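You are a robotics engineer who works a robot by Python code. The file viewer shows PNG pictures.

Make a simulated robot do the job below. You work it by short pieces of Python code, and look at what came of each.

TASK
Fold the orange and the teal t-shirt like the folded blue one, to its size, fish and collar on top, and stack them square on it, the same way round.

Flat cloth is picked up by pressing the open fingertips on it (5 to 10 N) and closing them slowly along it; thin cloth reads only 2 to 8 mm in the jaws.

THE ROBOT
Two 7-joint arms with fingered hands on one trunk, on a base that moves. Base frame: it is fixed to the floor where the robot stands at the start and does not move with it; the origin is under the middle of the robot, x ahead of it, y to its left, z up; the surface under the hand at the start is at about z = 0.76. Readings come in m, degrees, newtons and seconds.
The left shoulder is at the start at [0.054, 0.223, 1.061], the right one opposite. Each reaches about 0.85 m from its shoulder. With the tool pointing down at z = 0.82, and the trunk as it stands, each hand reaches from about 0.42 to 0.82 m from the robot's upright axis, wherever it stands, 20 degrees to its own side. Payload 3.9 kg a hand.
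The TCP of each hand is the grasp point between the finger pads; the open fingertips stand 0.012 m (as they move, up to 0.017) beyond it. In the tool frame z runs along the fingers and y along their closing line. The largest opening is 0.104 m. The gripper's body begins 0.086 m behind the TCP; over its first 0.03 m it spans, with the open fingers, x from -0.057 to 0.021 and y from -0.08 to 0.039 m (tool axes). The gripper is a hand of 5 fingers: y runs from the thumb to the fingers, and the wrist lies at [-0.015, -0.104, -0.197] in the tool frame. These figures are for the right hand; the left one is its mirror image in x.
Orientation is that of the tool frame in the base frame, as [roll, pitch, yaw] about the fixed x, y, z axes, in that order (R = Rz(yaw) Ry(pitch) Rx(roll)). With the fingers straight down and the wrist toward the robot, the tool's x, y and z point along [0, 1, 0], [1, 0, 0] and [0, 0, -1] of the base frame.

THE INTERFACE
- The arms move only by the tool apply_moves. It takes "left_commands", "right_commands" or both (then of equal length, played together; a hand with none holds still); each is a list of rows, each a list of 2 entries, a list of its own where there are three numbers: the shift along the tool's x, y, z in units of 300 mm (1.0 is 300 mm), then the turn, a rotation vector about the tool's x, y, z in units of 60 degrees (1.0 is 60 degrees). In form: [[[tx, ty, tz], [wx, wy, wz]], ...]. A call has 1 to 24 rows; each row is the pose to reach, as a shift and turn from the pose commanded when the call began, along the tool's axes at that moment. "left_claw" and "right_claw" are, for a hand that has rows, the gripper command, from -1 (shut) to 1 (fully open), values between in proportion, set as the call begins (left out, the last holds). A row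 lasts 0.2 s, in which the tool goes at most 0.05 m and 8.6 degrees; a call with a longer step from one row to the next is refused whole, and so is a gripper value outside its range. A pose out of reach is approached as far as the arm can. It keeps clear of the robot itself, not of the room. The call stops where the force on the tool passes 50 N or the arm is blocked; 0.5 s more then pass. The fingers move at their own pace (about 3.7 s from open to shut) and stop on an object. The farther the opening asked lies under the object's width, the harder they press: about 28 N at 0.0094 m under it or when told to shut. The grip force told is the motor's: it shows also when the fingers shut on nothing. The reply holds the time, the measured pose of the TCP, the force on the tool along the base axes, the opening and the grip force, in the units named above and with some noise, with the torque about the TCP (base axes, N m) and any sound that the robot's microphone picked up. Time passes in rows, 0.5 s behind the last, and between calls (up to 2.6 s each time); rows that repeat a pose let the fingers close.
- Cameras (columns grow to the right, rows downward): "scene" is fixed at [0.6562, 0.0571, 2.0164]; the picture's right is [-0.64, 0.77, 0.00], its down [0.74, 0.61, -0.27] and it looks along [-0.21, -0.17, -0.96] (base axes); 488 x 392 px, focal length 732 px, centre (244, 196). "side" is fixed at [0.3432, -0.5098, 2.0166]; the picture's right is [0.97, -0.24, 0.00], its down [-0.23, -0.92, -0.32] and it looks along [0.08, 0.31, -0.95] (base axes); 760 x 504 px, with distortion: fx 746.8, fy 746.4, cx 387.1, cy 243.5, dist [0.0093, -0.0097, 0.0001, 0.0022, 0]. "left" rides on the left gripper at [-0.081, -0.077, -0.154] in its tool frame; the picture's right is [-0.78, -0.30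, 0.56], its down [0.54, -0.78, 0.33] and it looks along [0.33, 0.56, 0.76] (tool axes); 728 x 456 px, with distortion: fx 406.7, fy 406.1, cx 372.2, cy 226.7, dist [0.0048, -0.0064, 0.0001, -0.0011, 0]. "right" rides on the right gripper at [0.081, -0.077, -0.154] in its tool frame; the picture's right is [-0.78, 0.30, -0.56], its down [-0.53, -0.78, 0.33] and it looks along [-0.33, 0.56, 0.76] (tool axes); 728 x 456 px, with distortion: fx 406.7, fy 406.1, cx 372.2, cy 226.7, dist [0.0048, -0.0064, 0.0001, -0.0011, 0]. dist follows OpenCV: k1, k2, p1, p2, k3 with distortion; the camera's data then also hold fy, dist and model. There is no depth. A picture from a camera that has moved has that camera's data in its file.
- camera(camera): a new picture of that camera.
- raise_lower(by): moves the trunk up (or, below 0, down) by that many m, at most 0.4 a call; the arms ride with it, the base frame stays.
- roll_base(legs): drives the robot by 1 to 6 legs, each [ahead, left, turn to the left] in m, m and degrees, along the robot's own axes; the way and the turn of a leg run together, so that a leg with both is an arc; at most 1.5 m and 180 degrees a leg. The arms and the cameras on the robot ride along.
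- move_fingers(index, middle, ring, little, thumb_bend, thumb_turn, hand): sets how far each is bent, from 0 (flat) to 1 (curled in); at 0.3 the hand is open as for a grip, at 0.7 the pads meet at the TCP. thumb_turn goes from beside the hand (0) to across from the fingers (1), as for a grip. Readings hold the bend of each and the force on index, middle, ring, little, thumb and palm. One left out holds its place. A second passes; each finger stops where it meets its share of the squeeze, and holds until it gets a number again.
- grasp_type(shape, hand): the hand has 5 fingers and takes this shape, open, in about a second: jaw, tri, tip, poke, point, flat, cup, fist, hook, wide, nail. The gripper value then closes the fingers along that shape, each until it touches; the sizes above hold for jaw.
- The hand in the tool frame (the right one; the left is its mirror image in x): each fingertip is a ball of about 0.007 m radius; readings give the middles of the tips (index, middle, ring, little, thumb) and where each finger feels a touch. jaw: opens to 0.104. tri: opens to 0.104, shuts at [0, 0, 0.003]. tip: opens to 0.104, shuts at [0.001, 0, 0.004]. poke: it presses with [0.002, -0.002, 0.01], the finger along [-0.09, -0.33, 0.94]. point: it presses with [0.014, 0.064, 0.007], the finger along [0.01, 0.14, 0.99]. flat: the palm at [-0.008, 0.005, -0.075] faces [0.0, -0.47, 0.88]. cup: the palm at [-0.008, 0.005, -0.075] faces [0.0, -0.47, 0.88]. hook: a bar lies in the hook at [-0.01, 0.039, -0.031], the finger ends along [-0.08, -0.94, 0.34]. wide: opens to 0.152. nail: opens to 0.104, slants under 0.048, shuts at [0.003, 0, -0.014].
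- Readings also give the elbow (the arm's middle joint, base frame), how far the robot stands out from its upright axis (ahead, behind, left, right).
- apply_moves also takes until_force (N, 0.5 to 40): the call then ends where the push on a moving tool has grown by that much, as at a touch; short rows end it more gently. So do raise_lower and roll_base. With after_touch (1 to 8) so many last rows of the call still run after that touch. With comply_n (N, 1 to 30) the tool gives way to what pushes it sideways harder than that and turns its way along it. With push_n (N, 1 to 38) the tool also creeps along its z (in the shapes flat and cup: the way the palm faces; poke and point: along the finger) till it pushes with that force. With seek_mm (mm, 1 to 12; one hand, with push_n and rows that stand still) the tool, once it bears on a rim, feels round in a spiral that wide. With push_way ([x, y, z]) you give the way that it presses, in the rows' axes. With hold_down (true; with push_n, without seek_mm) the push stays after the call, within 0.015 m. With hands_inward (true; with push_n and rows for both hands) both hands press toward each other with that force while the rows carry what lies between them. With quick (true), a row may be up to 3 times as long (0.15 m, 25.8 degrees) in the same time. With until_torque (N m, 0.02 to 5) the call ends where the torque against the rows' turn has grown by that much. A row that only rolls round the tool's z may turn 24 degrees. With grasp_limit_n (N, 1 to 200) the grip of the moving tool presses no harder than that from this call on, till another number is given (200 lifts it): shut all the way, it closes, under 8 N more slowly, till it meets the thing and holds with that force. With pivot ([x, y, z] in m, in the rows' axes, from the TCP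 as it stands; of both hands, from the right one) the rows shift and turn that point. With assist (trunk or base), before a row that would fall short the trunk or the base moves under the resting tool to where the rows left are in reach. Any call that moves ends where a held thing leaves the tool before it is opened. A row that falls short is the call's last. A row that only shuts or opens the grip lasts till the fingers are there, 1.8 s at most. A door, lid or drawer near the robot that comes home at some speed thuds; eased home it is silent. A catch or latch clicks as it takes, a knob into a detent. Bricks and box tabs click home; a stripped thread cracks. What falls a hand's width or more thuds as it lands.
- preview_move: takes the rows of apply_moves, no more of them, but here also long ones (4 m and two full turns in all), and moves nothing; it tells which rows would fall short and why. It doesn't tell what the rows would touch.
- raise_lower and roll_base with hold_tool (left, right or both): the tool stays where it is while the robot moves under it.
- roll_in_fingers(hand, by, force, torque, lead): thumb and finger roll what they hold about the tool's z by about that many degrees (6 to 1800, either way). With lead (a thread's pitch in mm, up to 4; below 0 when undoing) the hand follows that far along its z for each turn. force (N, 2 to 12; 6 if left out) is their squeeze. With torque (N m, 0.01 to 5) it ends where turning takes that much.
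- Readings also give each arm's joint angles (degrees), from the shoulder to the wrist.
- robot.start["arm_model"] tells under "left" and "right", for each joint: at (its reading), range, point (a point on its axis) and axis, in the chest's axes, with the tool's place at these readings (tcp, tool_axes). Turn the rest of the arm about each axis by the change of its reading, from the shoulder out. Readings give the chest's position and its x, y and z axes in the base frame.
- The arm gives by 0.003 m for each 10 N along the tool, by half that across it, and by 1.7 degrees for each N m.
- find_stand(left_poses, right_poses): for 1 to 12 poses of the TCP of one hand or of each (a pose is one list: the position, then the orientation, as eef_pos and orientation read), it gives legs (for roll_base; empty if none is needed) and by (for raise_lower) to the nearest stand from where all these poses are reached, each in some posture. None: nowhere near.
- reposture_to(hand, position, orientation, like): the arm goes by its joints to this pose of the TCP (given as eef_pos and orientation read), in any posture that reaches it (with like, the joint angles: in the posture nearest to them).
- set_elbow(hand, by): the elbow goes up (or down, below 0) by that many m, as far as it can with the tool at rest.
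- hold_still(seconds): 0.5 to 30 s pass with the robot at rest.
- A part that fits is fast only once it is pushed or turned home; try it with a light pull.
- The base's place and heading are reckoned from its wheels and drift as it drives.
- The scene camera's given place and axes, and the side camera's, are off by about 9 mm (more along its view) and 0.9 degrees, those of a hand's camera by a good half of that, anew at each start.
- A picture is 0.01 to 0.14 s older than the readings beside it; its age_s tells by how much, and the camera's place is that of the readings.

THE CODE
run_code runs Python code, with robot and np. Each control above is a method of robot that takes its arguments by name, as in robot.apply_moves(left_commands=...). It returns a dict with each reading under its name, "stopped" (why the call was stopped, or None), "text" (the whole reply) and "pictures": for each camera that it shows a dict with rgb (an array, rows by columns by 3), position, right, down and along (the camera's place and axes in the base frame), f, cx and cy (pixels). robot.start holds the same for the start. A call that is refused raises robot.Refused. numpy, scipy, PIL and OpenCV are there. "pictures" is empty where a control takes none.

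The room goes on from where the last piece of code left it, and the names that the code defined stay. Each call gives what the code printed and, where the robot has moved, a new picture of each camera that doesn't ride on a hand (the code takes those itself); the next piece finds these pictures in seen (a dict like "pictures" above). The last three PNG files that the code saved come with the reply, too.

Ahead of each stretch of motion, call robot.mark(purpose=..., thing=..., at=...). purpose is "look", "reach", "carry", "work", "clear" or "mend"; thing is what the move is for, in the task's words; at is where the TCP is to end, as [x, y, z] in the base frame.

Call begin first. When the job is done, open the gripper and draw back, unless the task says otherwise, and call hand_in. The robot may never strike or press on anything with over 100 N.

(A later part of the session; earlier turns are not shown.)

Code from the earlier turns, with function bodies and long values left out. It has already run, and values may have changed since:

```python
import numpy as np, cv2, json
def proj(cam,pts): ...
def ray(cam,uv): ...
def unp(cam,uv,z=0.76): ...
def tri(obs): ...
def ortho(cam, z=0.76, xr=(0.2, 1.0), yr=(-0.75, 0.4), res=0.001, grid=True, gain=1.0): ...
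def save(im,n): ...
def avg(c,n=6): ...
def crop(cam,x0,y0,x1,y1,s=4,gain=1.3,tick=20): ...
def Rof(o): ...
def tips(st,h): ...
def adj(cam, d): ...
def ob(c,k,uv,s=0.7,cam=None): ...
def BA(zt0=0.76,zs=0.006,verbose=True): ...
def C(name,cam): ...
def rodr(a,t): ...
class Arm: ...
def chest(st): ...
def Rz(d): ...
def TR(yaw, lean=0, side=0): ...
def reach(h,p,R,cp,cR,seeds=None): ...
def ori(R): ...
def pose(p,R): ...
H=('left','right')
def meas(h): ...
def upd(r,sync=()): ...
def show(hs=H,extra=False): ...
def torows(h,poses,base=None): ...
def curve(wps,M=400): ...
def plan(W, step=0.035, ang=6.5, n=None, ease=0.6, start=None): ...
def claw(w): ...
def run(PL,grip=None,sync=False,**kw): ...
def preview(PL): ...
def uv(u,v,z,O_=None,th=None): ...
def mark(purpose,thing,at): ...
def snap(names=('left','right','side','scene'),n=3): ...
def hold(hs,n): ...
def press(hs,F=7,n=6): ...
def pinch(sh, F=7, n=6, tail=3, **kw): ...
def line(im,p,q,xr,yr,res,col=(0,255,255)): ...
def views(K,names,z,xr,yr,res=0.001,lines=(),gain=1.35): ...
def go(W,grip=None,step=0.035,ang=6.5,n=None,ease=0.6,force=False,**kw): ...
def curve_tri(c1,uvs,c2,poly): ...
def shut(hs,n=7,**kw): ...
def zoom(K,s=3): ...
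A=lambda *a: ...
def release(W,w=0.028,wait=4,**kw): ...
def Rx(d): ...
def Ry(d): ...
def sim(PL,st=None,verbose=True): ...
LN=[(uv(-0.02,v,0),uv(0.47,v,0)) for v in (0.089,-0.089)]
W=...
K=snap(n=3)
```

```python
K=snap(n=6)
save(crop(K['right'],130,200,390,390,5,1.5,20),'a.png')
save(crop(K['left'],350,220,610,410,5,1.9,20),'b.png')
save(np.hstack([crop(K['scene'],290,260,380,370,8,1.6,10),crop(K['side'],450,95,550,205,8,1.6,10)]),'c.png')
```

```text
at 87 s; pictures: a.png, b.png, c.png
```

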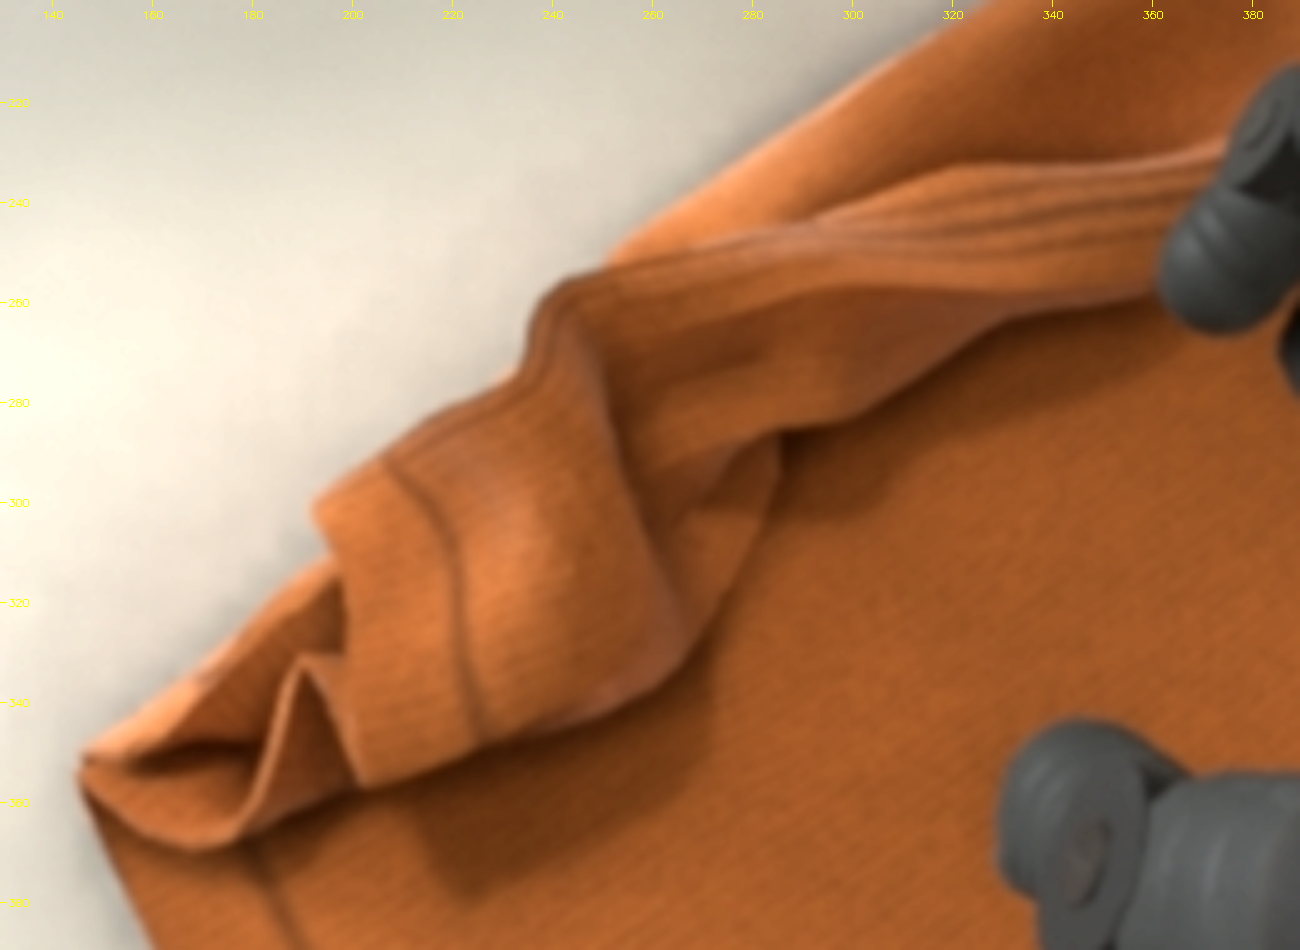

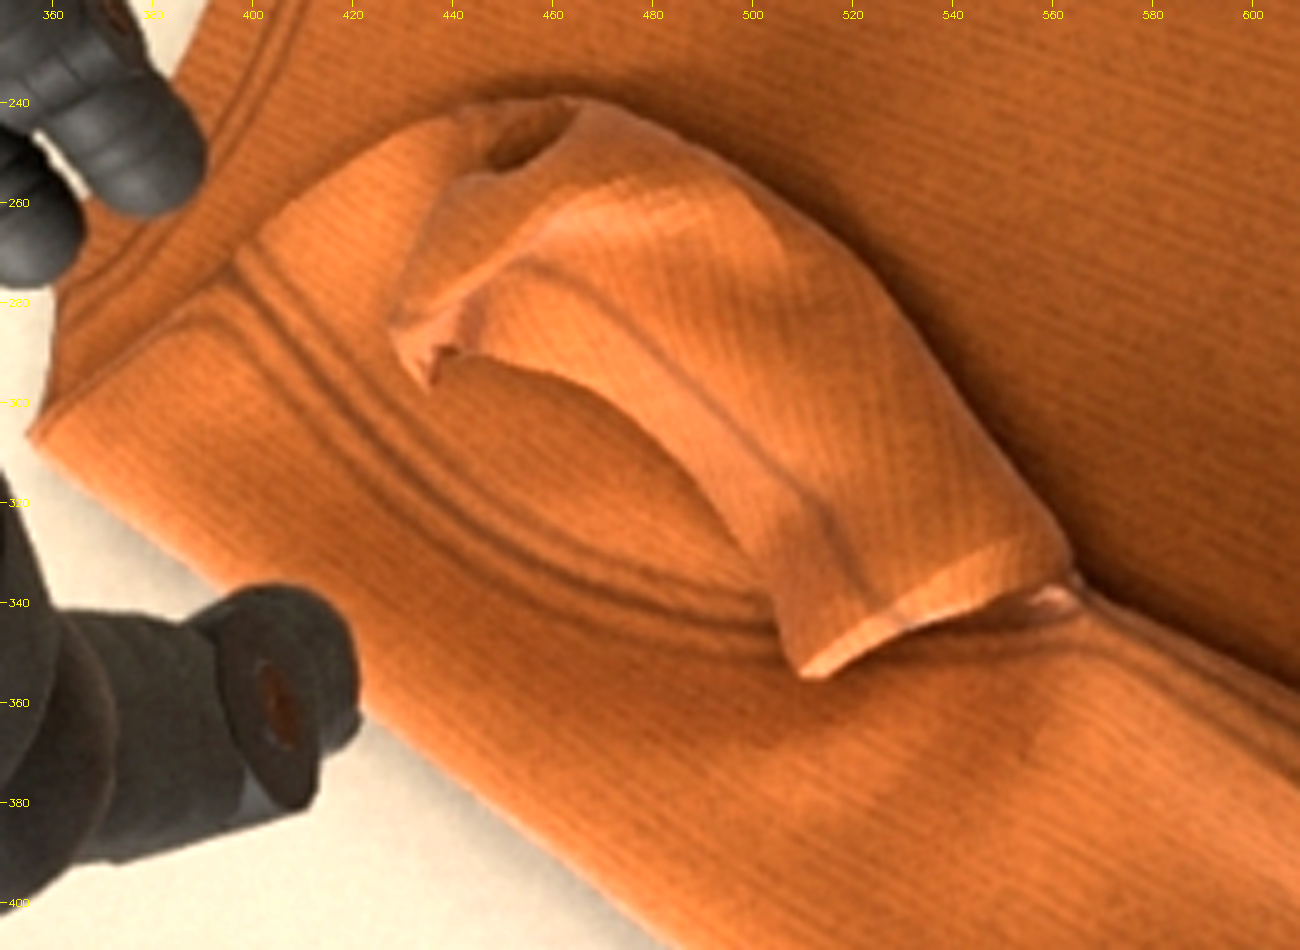

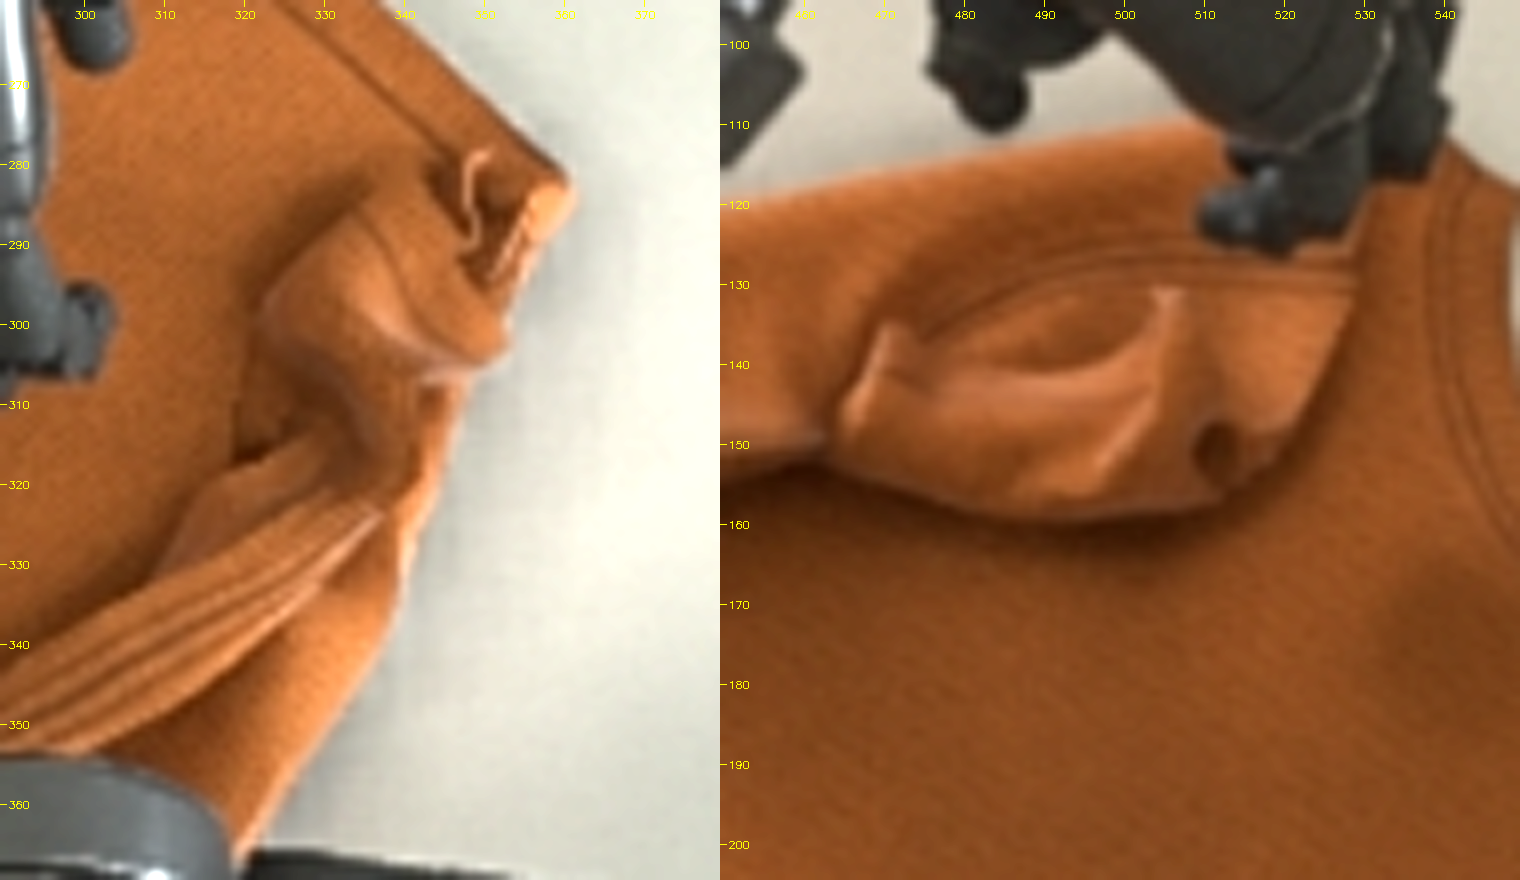

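```python
def T(name,*a): 
    p,e=tri([(K[c],u) for c,u in a]);print(name,np.round(p,4),e);return p
T('hem corner',('right',(192.5,301)),('scene',(352.7,299.5)))
T('seam stitch',('right',(207,290.5)),('scene',(350,305)))
T('hem top-panel knee',('right',(202,356)),('scene',(340,281)))
T('fold corner',('right',(145,352)),('scene',(361,282.5)))
T('seam hump',('right',(240,257)),('scene',(340,313)))
T('cuff top',('left',(435,297)),('side',(505.5,130.5)))
T('cuff low',('left',(511,355)),('side',(470.5,134.5)))
T('hole',('left',(454,248)),('side',(511.5,150.5)))
T('armpit',('left',(565,338)),('side',(462,150)))
for o in curve_tri(K['left'],[(450,291),(465,296),(480,307),(495,326),(503,337)],K['side'],[(504,133),(501,137.5),(495,141),(485,141.5),(476,139.5),(471,135)]): print(o)
for o in curve_tri(K['right'],[(270,248),(295,243),(320,233),(350,232)],K['scene'],[(343,316),(337,323.5),(328,333),(318,343),(300,356)]): print(o)
```

```text
hem corner [0.3987 0.0835 0.7941] [array([1.3, 0.2]), array([ 0.4, -0.1])]
seam stitch [0.4092 0.0853 0.7933] [array([0.4, 0.1]), array([ 0.1, -0. ])]
hem top-panel knee [0.3862 0.049  0.7926] [array([3.7, 0.6]), array([ 1.3, -0.1])]
fold corner [0.3622 0.0773 0.7763] [array([ 2.2, -0.1]), array([ 0.7, -0.2])]
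seam hump [0.4338 0.0815 0.8191] [array([3.5, 0.9]), array([ 1.4, -0.1])]
cuff top [0.7023 0.0585 0.7848] [array([-1.4,  0.4]), array([-0.3,  0.5])]
cuff low [0.6381 0.066  0.7864] [array([-0.7, -0.2]), array([-0.2,  0.1])]
hole [0.7036 0.0202 0.781 ] [array([ 0.8, -0.1]), array([ 0.2, -0.3])]
armpit [0.6159 0.0423 0.7809] [array([-0.6, -0.3]), array([-0.2,  0. ])]
(array([0.6922, 0.0488, 0.785 ]), np.float64(0.0))
(array([0.6845, 0.0485, 0.7765]), np.float64(0.0))
(array([0.6738, 0.0514, 0.771 ]), np.float64(0.0))
(array([0.6633, 0.0605, 0.7595]), np.float64(0.0))
(array([0.6553, 0.0646, 0.7595]), np.float64(0.0))
(array([0.4584, 0.0862, 0.7995]), np.float64(0.1))
(array([0.4802, 0.0841, 0.788 ]), np.float64(0.0))
(array([0.5012, 0.08  , 0.789 ]), np.float64(0.1))
(array([0.528 , 0.0707, 0.7785]), np.float64(1.5))
at 87 s; pictures: none, as the robot has not moved
```

```python
RL=TR(-80,25);RR=TR(90,-25)
cL=A(0.701,0.048,0.7875)-0.004*RL[:,2];cR_=A(0.411,0.076,0.796)-0.004*RR[:,2]
mark('mend','orange t-shirt',cR_)
W={'left':[(cL+[-0.003,0.012,0.055],TR(-62,12)),(cL+[0,0.004,0.022],RL)],'right':[(cR_+[0.01,-0.015,0.065],TR(68,-10)),(cR_+[0,0.004,0.024],RR)]}
sim(plan(W))
go(W,grip={'left':0.03,'right':0.03},step=0.028,ang=7.5);show(extra=True)
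K0=K;K=snap(n=4)
def dots(im,cam,pts,x0,y0,s,col=(0,255,0)):
    for u_ in proj(cam,pts): cv2.circle(im,(int((u_[0]-x0+.5)*s),int((u_[1]-y0+.5)*s)),4,col,1)
    return im
a=dots(crop(K['left'],300,230,560,430,3.5,1.9,20),K['left'],[(0.7023,0.0585,0.7848),(0.6381,0.066,0.7864),(0.7036,0.0202,0.781)],300,230,3.5)
b=dots(crop(K['right'],230,230,490,430,3.5,1.5,20),K['right'],[(0.3987,0.0835,0.7941),(0.4092,0.0853,0.7933),(0.3622,0.0773,0.7763)],230,230,3.5)
save(np.hstack([a,b]),'a.png')
```

```text
left elbow min z 0.879 min y 0.325 end [0.417 0.356 0.879] wrist end [0.693 0.184 0.922] minz 0.922 q [ 95.  16. -55.  52. 109. -66. -56.] err 0.0001
right elbow min z 1.037 min y -0.406 end [ 0.404 -0.232  1.055] wrist end [0.426 0.082 0.993] minz 0.993 q [130.  16. -93. 106. 110. -75.  -1.] err 0.0002
t=91.1 stopped: None
  l [0.7003, 0.0547, 0.8109] [154.9, 0.0, 9.7] F [-0.4, 0.3, -0.4] w 0.0286 g 0.0 elb [0.415, 0.358, 0.877]
    ff [0.0, 0.0, 0.0, 0.0, 0.0, 0.0] tips [[-0.0051, 0.0222, 0.0041], [0.0108, 0.0215, 0.0035], [0.0275, 0.0232, -0.001], [0.0424, 0.0246, -0.0124], [-0.0005, -0.0227, 0.0028]] q [95.0, 16.0, -54.5, 53.1, 108.6, -66.3, -55.9]
  r [0.411, 0.0807, 0.822] [-155.1, -0.1, -179.9] F [0.2, -0.3, -0.1] w 0.0293 g 0.0 elb [0.402, -0.234, 1.056]
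    ff [0.0, 0.1, 0.0, 0.0, 0.1, 0.0] tips [[0.0057, 0.0216, 0.0036], [-0.0105, 0.022, 0.0026], [-0.0272, 0.0231, -0.0003], [-0.0406, 0.0255, -0.0122], [0.0012, -0.023, 0.0031]] q [129.7, 15.9, -92.9, 106.7, 109.9, -75.0, -0.4]
at 91 s; pictures: scene, side, a.png
```

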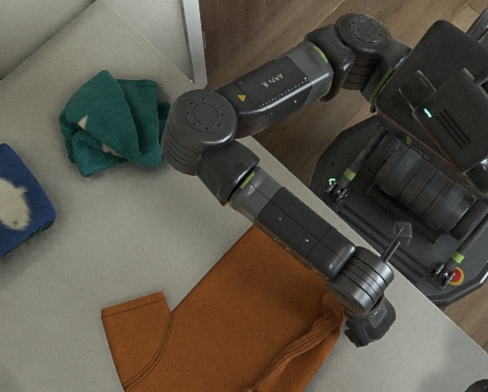

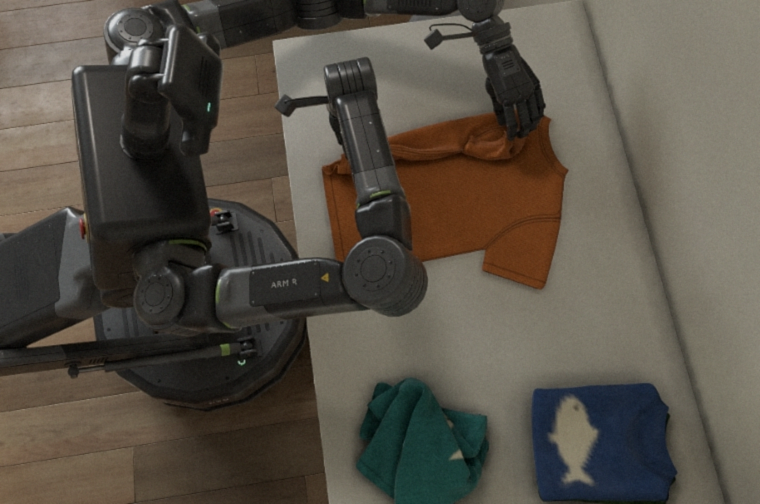

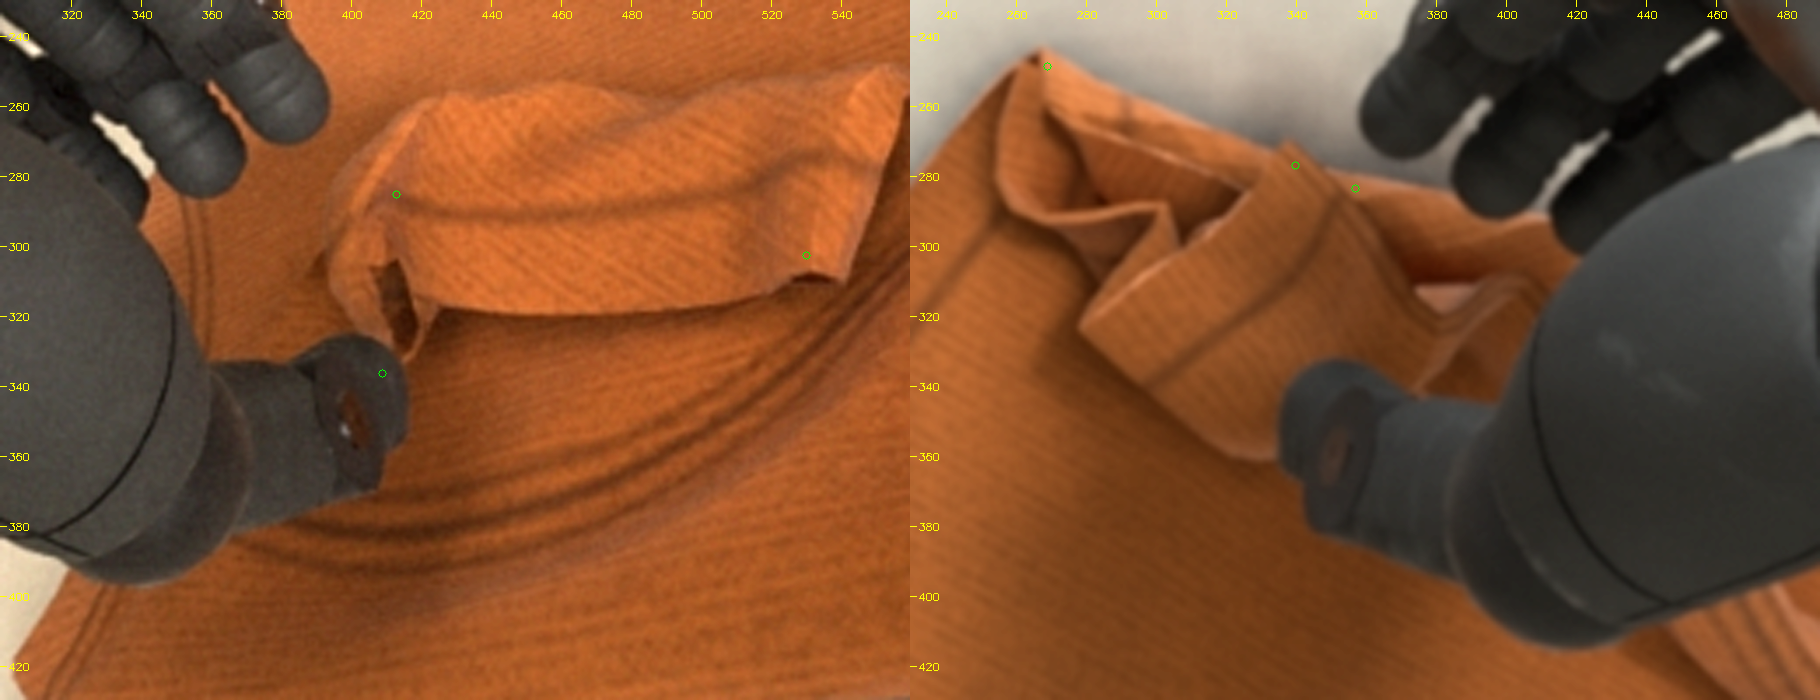

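```python
def T2(name,*a):
    p,e=tri(list(a));print(name,np.round(p,4),e);return p
hc=T2('hem corner',(K['right'],(337,270)),(K0['right'],(192.5,301)))
T2('stitch',(K['right'],(353,285)),(K0['right'],(207,290.5)))
T2('knee',(K['right'],(277.5,323)),(K0['right'],(202,356)))
T2('fold c',(K['right'],(267,243.5)),(K0['right'],(145,352)))
T2('hump',(K['right'],(400,310)),(K0['right'],(240,257)))
ct=T2('cuff top',(K['left'],(415,333)),(K0['left'],(435,297)))
T2('cuff low',(K['left'],(541,310)),(K0['left'],(511,355)))
T2('stitch L',(K['left'],(413,288)),(K0['left'],(454,272)))
T2('stitch L2',(K['left'],(524,273)),(K0['left'],(513,322)))
```

```text
hem corner [0.3985 0.0864 0.7869] [array([1.3, 0. ]), array([-0.5,  1. ])]
stitch [0.4078 0.0839 0.7956] [array([1.8, 0. ]), array([-0.6,  1.4])]
knee [0.3835 0.0489 0.7969] [array([2.4, 0.1]), array([-1.1,  1.8])]
fold c [0.3609 0.0792 0.7724] [array([0.6, 0.1]), array([-0.3,  0.5])]
hump [0.4331 0.0858 0.8097] [array([ 4.3, -0.1]), array([-1.2,  3.2])]
cuff top [0.7001 0.0575 0.7845] [array([-2.4,  0.3]), array([1.7, 0.5])]
cuff low [0.6376 0.0671 0.7813] [array([-3.9,  0.6]), array([2.5, 1.3])]
stitch L [0.6934 0.035  0.7916] [array([ 3.1, -0.5]), array([-2.5, -0.6])]
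stitch L2 [0.6412 0.0473 0.7854] [array([-7.4,  1.2]), array([5.2, 2.5])]
at 91 s; pictures: none, as the robot has not moved
```

```python
cL=A(0.698,0.047,0.7878)-0.004*RL[:,2];cR_=A(0.411,0.0775,0.795)-0.004*RR[:,2]
mark('mend','orange t-shirt',cR_)
go({'left':[(cL+[0,0.002,0.010],RL),(cL,RL)],'right':[(cR_+[0,0.003,0.010],RR),(cR_,RR)]},step=0.012)
K1=snap(('left','right'),2)
shut(H,n=5);show(extra=True)
K=snap(('left','right'),2)
save(np.vstack([zoom(K1),zoom(K)]),'a.png')
```

```text
t=95.0 stopped: None
  l [0.697, 0.0493, 0.789] [154.9, 0.0, 9.7] F [-0.4, -0.1, -0.1] w 0.0 g 27.8 elb [0.412, 0.357, 0.864]
    ff [0.0, 0.0, 0.1, 0.0, 0.0, 0.1] tips [[-0.0061, 0.0016, 0.004], [0.0135, 0.0028, 0.0062], [0.0269, 0.0001, 0.0008], [0.043, 0.0015, -0.0116], [0.0018, -0.0015, 0.0018]] q [92.5, 16.0, -54.5, 54.3, 107.7, -64.6, -56.6]
  r [0.4112, 0.078, 0.7977] [-155.1, -0.1, -179.9] F [0.5, -0.7, 0.6] w 0.0 g 28.1 elb [0.406, -0.236, 1.043]
    ff [0.0, 0.0, 0.0, 0.0, 0.0, 0.0] tips [[0.0078, -0.0001, 0.0032], [-0.008, 0.0059, 0.0051], [-0.0275, 0.0002, 0.0009], [-0.0422, 0.0018, -0.0133], [0.0013, 0.0006, 0.0012]] q [127.4, 16.3, -94.7, 108.3, 106.8, -73.0, 0.4]
at 96 s; pictures: scene, side, a.png
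```

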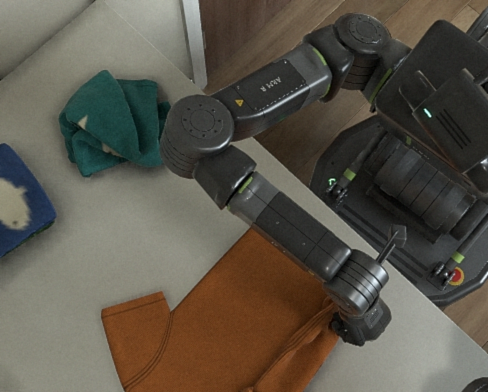

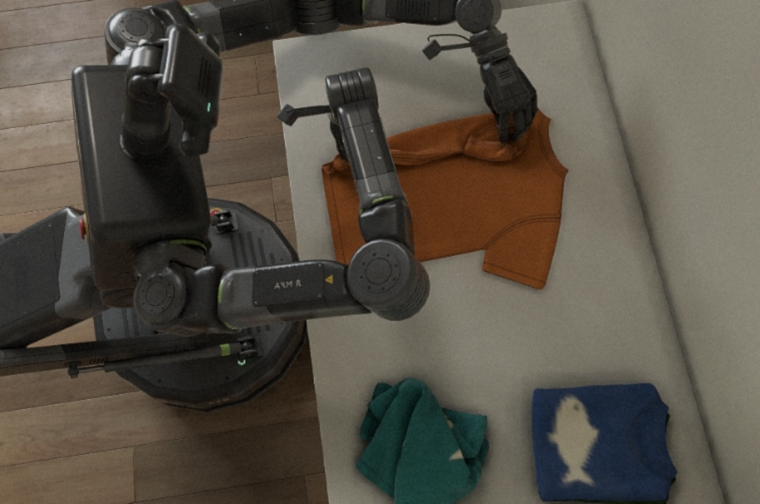

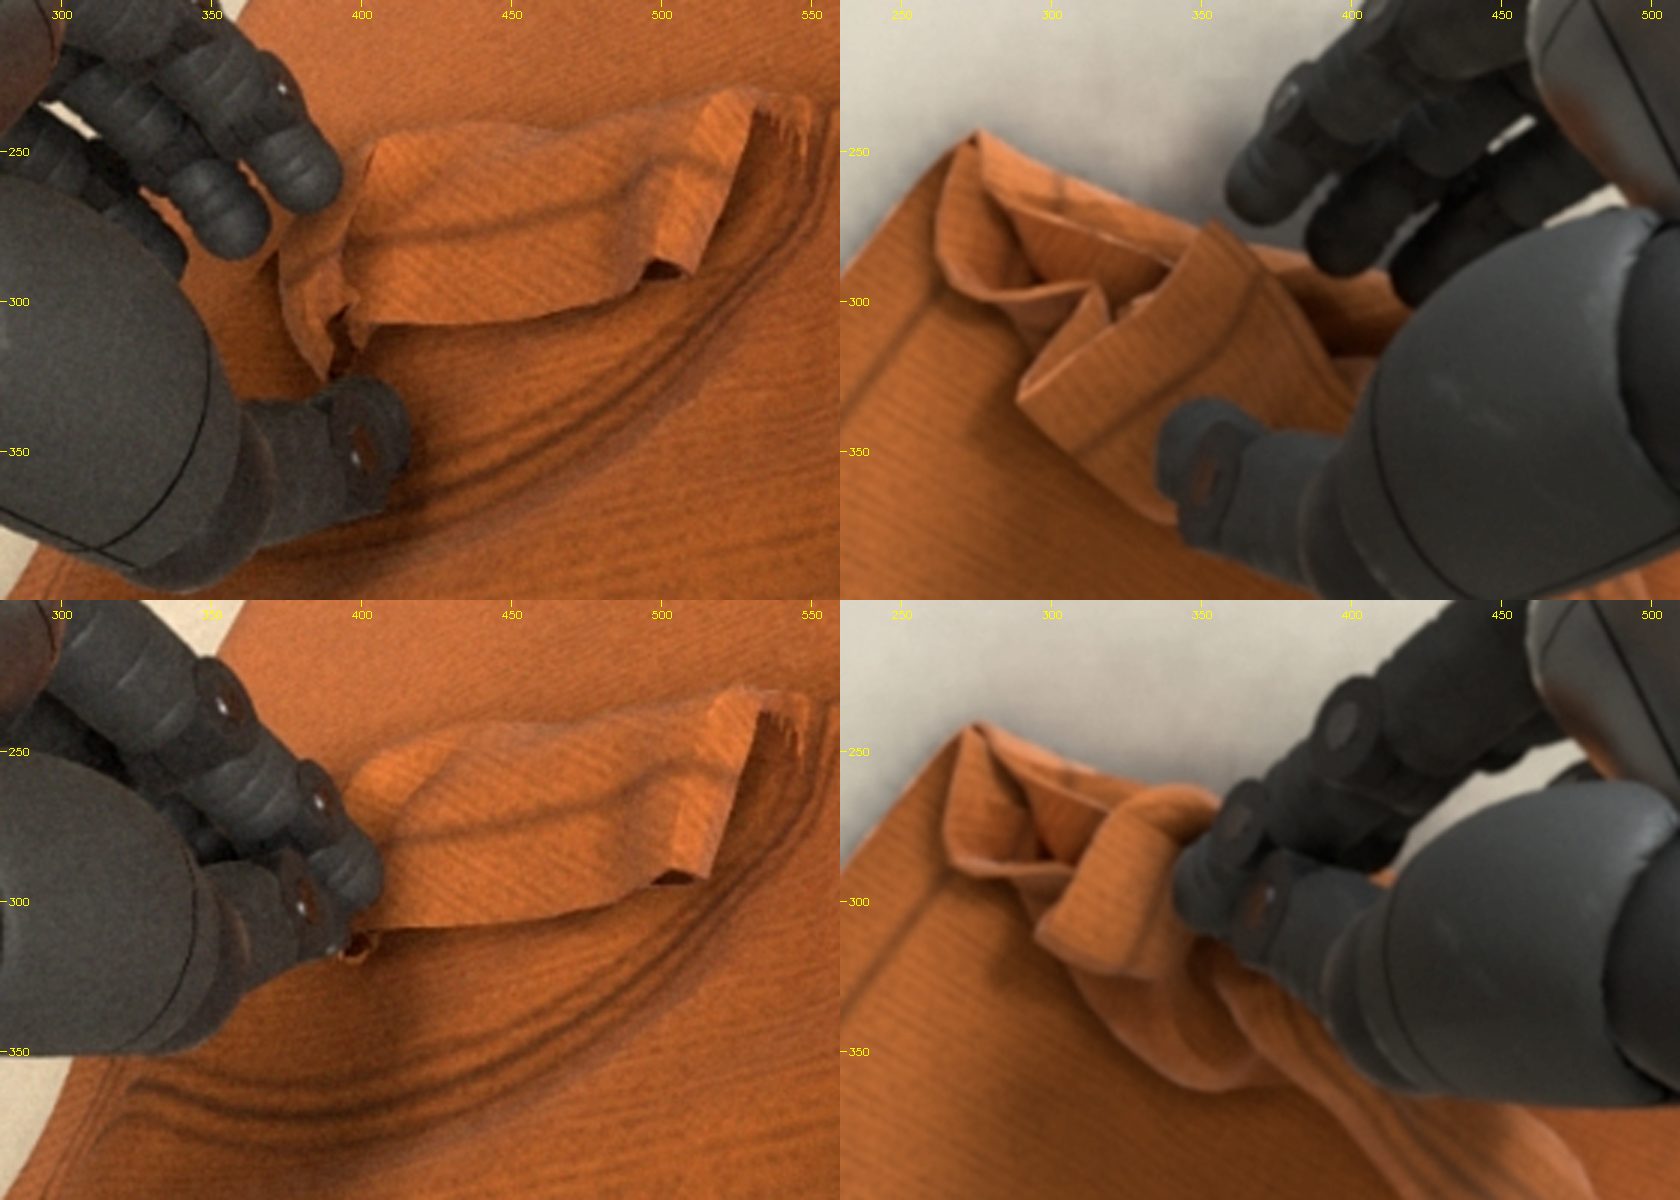

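```python
mark('mend','orange t-shirt',[0.40,0.085,0.83])
go({'left':[(A(0.697,0.049,0.803),TR(-78,20)),(A(0.696,0.042,0.822),TR(-72,12))],'right':[(A(0.409,0.080,0.812),TR(90,-20)),(A(0.402,0.084,0.828),TR(90,-10))]},step=0.015);show(extra=True)
K=snap(n=2)
save(np.hstack([K['left']['rgb'],K['right']['rgb']]),'b.png')
save(zoom(K),'a.png')
```

```text
t=97.1 stopped: None
  l [0.696, 0.0429, 0.8195] [168.2, -0.1, 17.9] F [-0.4, 0.4, -0.4] w 0.0 g 28.0 elb [0.423, 0.352, 0.916]
    ff [0.0, 0.0, 0.0, 0.0, 0.1, 0.0] tips [[-0.0061, 0.0016, 0.004], [0.013, 0.0024, 0.0053], [0.0269, 0.0001, 0.0008], [0.043, 0.0015, -0.0116], [0.002, 0.0, 0.0027]] q [103.0, 15.2, -65.1, 57.9, 99.0, -64.9, -35.6]
  r [0.4023, 0.0824, 0.8276] [-170.0, -0.4, -179.7] F [0.0, -0.1, -0.2] w 0.0 g 28.0 elb [0.392, -0.288, 1.03]
    ff [0.0, 0.1, 0.0, 0.1, 0.0, 0.1] tips [[0.0072, 0.001, 0.0036], [-0.0079, 0.0077, 0.0062], [-0.0275, 0.0002, 0.0009], [-0.0422, 0.0018, -0.0133], [0.001, 0.0033, 0.0016]] q [125.9, 25.9, -89.0, 115.0, 108.0, -64.2, -1.0]
at 97 s; pictures: scene, side, b.png, a.png
```

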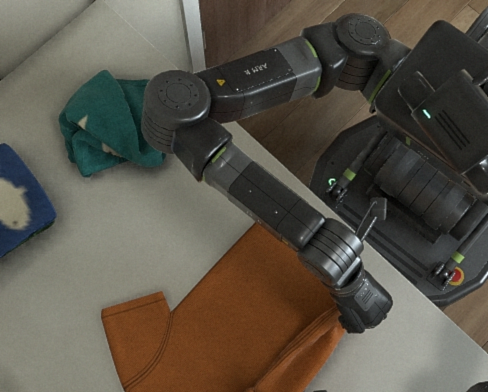

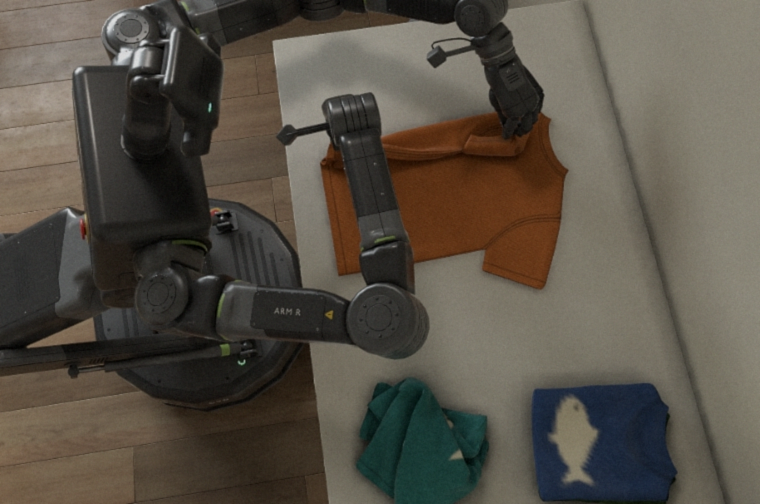

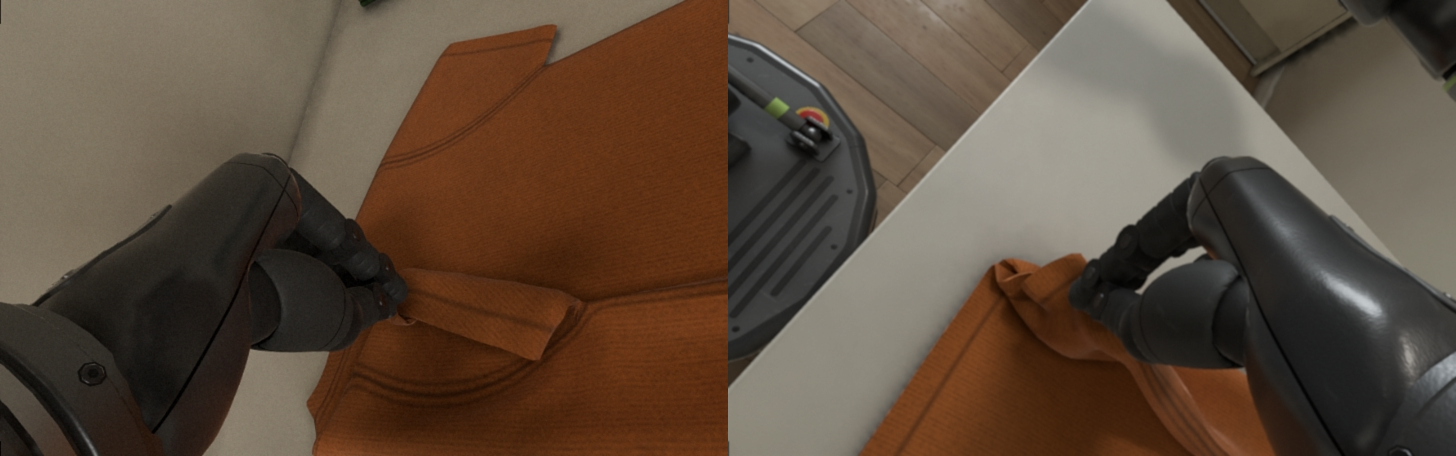

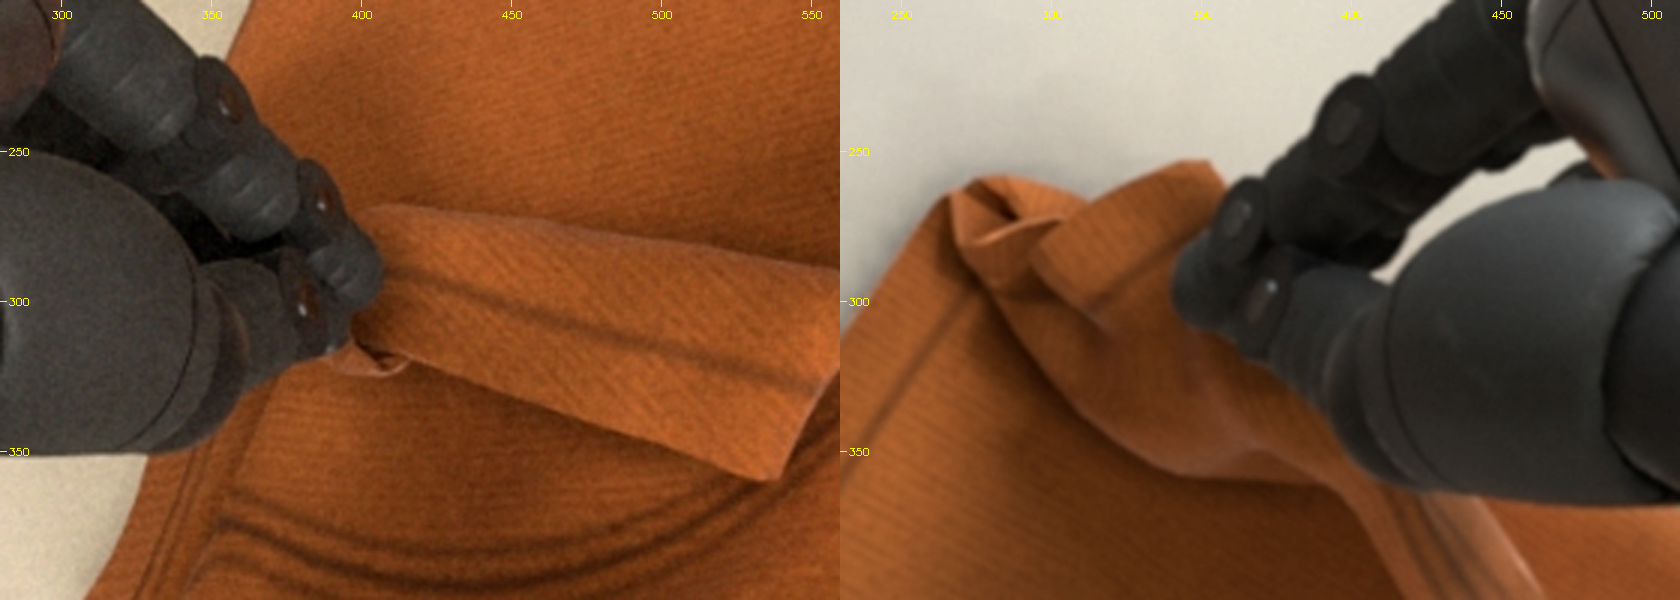

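```python
W={'left':[(A(0.695,0.045,0.842),TR(-68,6)),(A(0.694,0.045,0.852),TR(-62,0)),(A(0.693,0.022,0.848),Rx(10)@TR(-54)),(A(0.692,-0.012,0.825),Rx(20)@TR(-46)),(A(0.690,-0.036,0.793),Rx(24)@TR(-40))],
   'right':[(A(0.392,0.125,0.832),TR(90,-8)),(A(0.382,0.160,0.818),TR(90,-5)),(A(0.380,0.122,0.834),TR(90,14)),(A(0.378,0.086,0.816),TR(90,28)),(A(0.378,0.066,0.789),TR(90,32))]}
PL=plan(W,step=0.025);sim(PL);print(len(PL['left']),preview(PL)['text'][:400])
```

```text
left elbow min z 0.922 min y 0.175 end [0.412 0.175 0.979] wrist end [ 0.645 -0.046  0.956] minz 0.956 q [116. -16. -90.  34.  75. -76.   6.] err 0.0001
right elbow min z 0.890 min y -0.417 end [ 0.305 -0.417  0.89 ] wrist end [ 0.393 -0.076  0.881] minz 0.881 q [ 94.  54. -82. 132. 108. -27. -30.] err 0.0001
14 every row is in reach
left fingertips at the last pose, as now bent (base frame): [[0.687, -0.039, 0.784], [0.7, -0.026, 0.789], [0.707, -0.016, 0.798], [0.718, -0.011, 0.814], [0.69, -0.033, 0.789]]
right fingertips at the last pose, as now bent (base frame): [[0.37, 0.068, 0.785], [0.386, 0.075, 0.787], [0.406, 0.065, 0.788], [0.421, 0.06, 0.8], [0.377, 0.068, 0.789]]
at 97 s; pictures: scene, side
```

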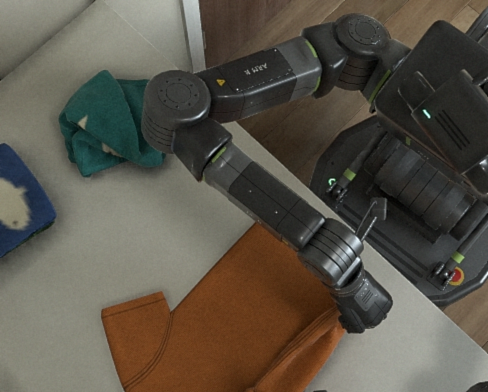

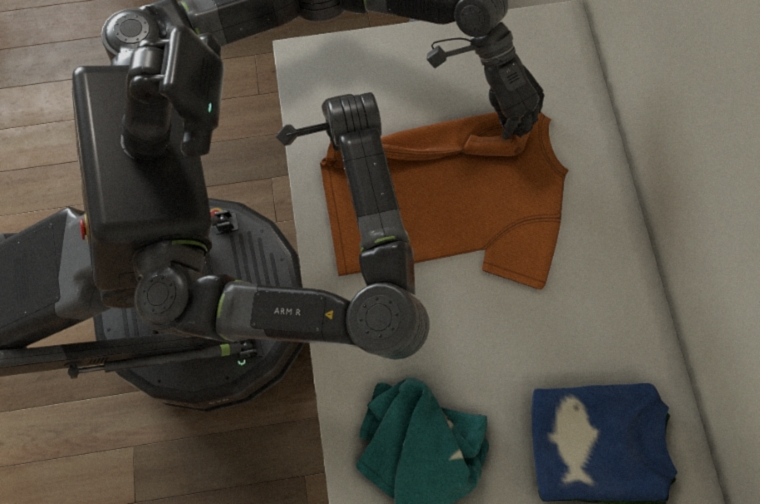

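```python
mark('mend','orange t-shirt',[0.382,0.16,0.818])
go({h:W[h][:2] for h in W},step=0.025);show(extra=True)
K=snap(n=2)
save(np.hstack([K['left']['rgb'],K['right']['rgb']]),'b.png')
save(views(K,('side','scene'),0.766,(0.3,0.85),(-0.2,0.25),0.0008,LN),'c.png')
```

```text
t=98.8 stopped: None
  l [0.6932, 0.046, 0.8499] [-179.8, 0.1, 27.9] F [-0.2, 0.3, -0.3] w 0.0 g 28.6 elb [0.427, 0.326, 0.964]
    ff [0.0, 0.0, 0.1, 0.0, 0.0, 0.0] tips [[-0.0063, 0.0036, 0.0041], [0.013, 0.0024, 0.0053], [0.0269, 0.0001, 0.0008], [0.043, 0.0015, -0.0116], [0.002, 0.0, 0.0027]] q [111.9, 10.9, -71.1, 54.4, 92.7, -72.4, -19.6]
  r [0.3817, 0.1593, 0.8167] [-174.9, -0.1, -179.7] F [0.3, -0.4, -0.1] w 0.0 g 28.2 elb [0.411, -0.23, 1.03]
    ff [0.0, 0.1, 0.0, 0.0, 0.0, 0.0] tips [[0.0072, 0.001, 0.0036], [-0.0083, 0.0078, 0.0068], [-0.0275, 0.0002, 0.0009], [-0.0422, 0.0018, -0.0133], [0.001, 0.0033, 0.0016]] q [125.0, 15.2, -90.0, 112.5, 101.5, -56.3, 8.0]
at 99 s; pictures: scene, side, b.png, c.png
```

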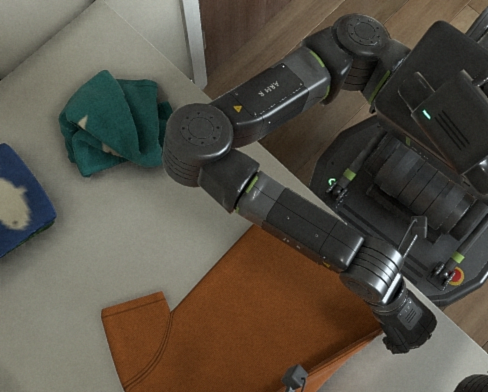

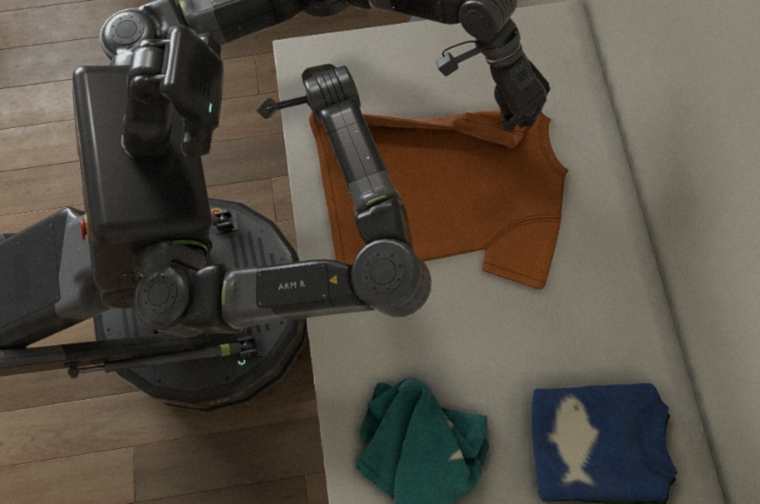

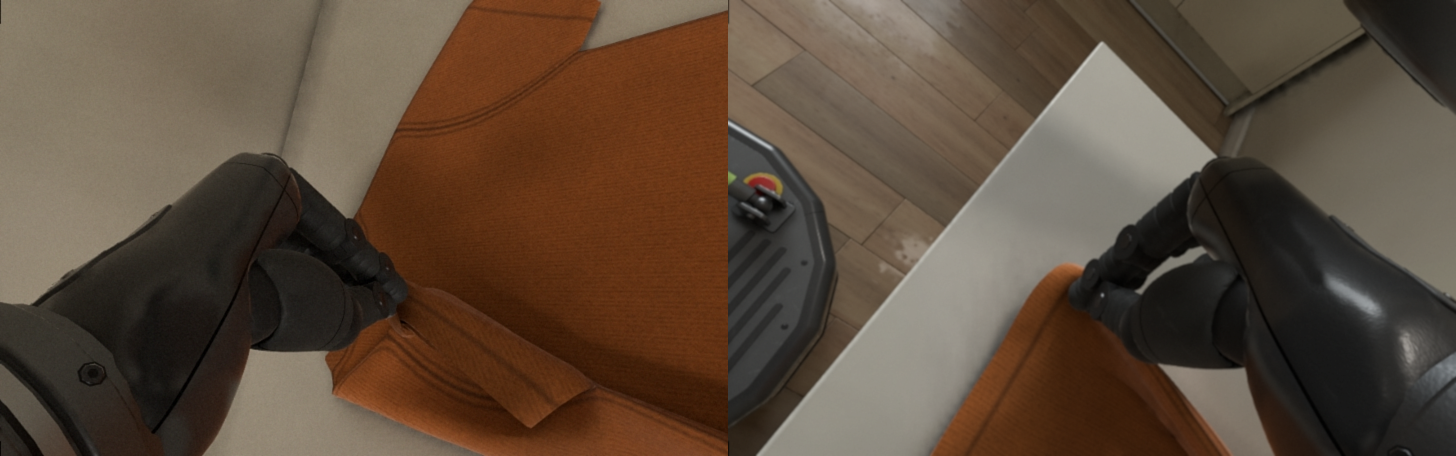

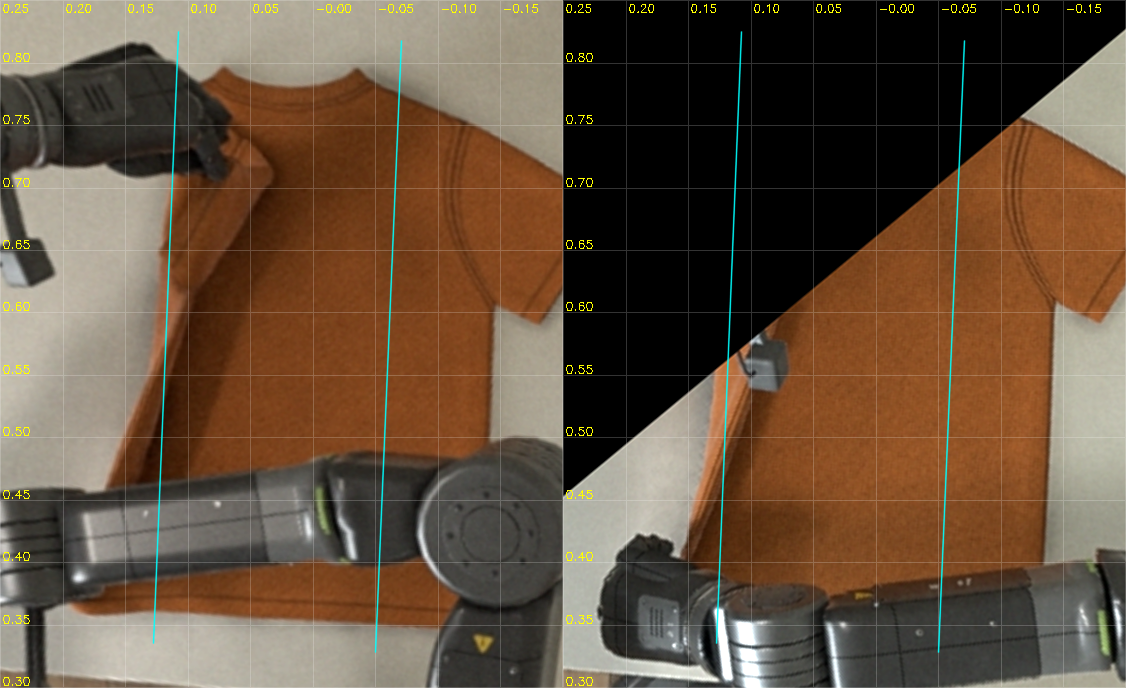

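```python
W2={'left':W['left'][2:],'right':[(A(0.380,0.128,0.830),TR(90,16)),(A(0.378,0.095,0.814),TR(90,30)),(A(0.378,0.078,0.789),TR(90,34))]}
mark('work','orange t-shirt',[0.69,-0.036,0.793])
go(W2,step=0.025);show()
K=snap(n=2)
save(np.hstack([K['left']['rgb'],K['right']['rgb']]),'b.png')
save(views(K,('side','scene','right'),0.766,(0.3,0.85),(-0.2,0.2),0.0008,LN),'c.png')
```

```text
t=102.4 stopped: None
  l [0.6892, -0.0351, 0.7906] [-164.2, -18.4, 47.3] F [-0.2, 0.2, 0.0] w 0.0 g 27.7 elb [0.413, 0.182, 0.978]
  r [0.3784, 0.0771, 0.7879] [146.2, -0.3, -180.0] F [-0.3, 0.0, -0.1] w 0.0 g 28.3 elb [0.31, -0.41, 0.882]
at 102 s; pictures: scene, side, b.png, c.png
```

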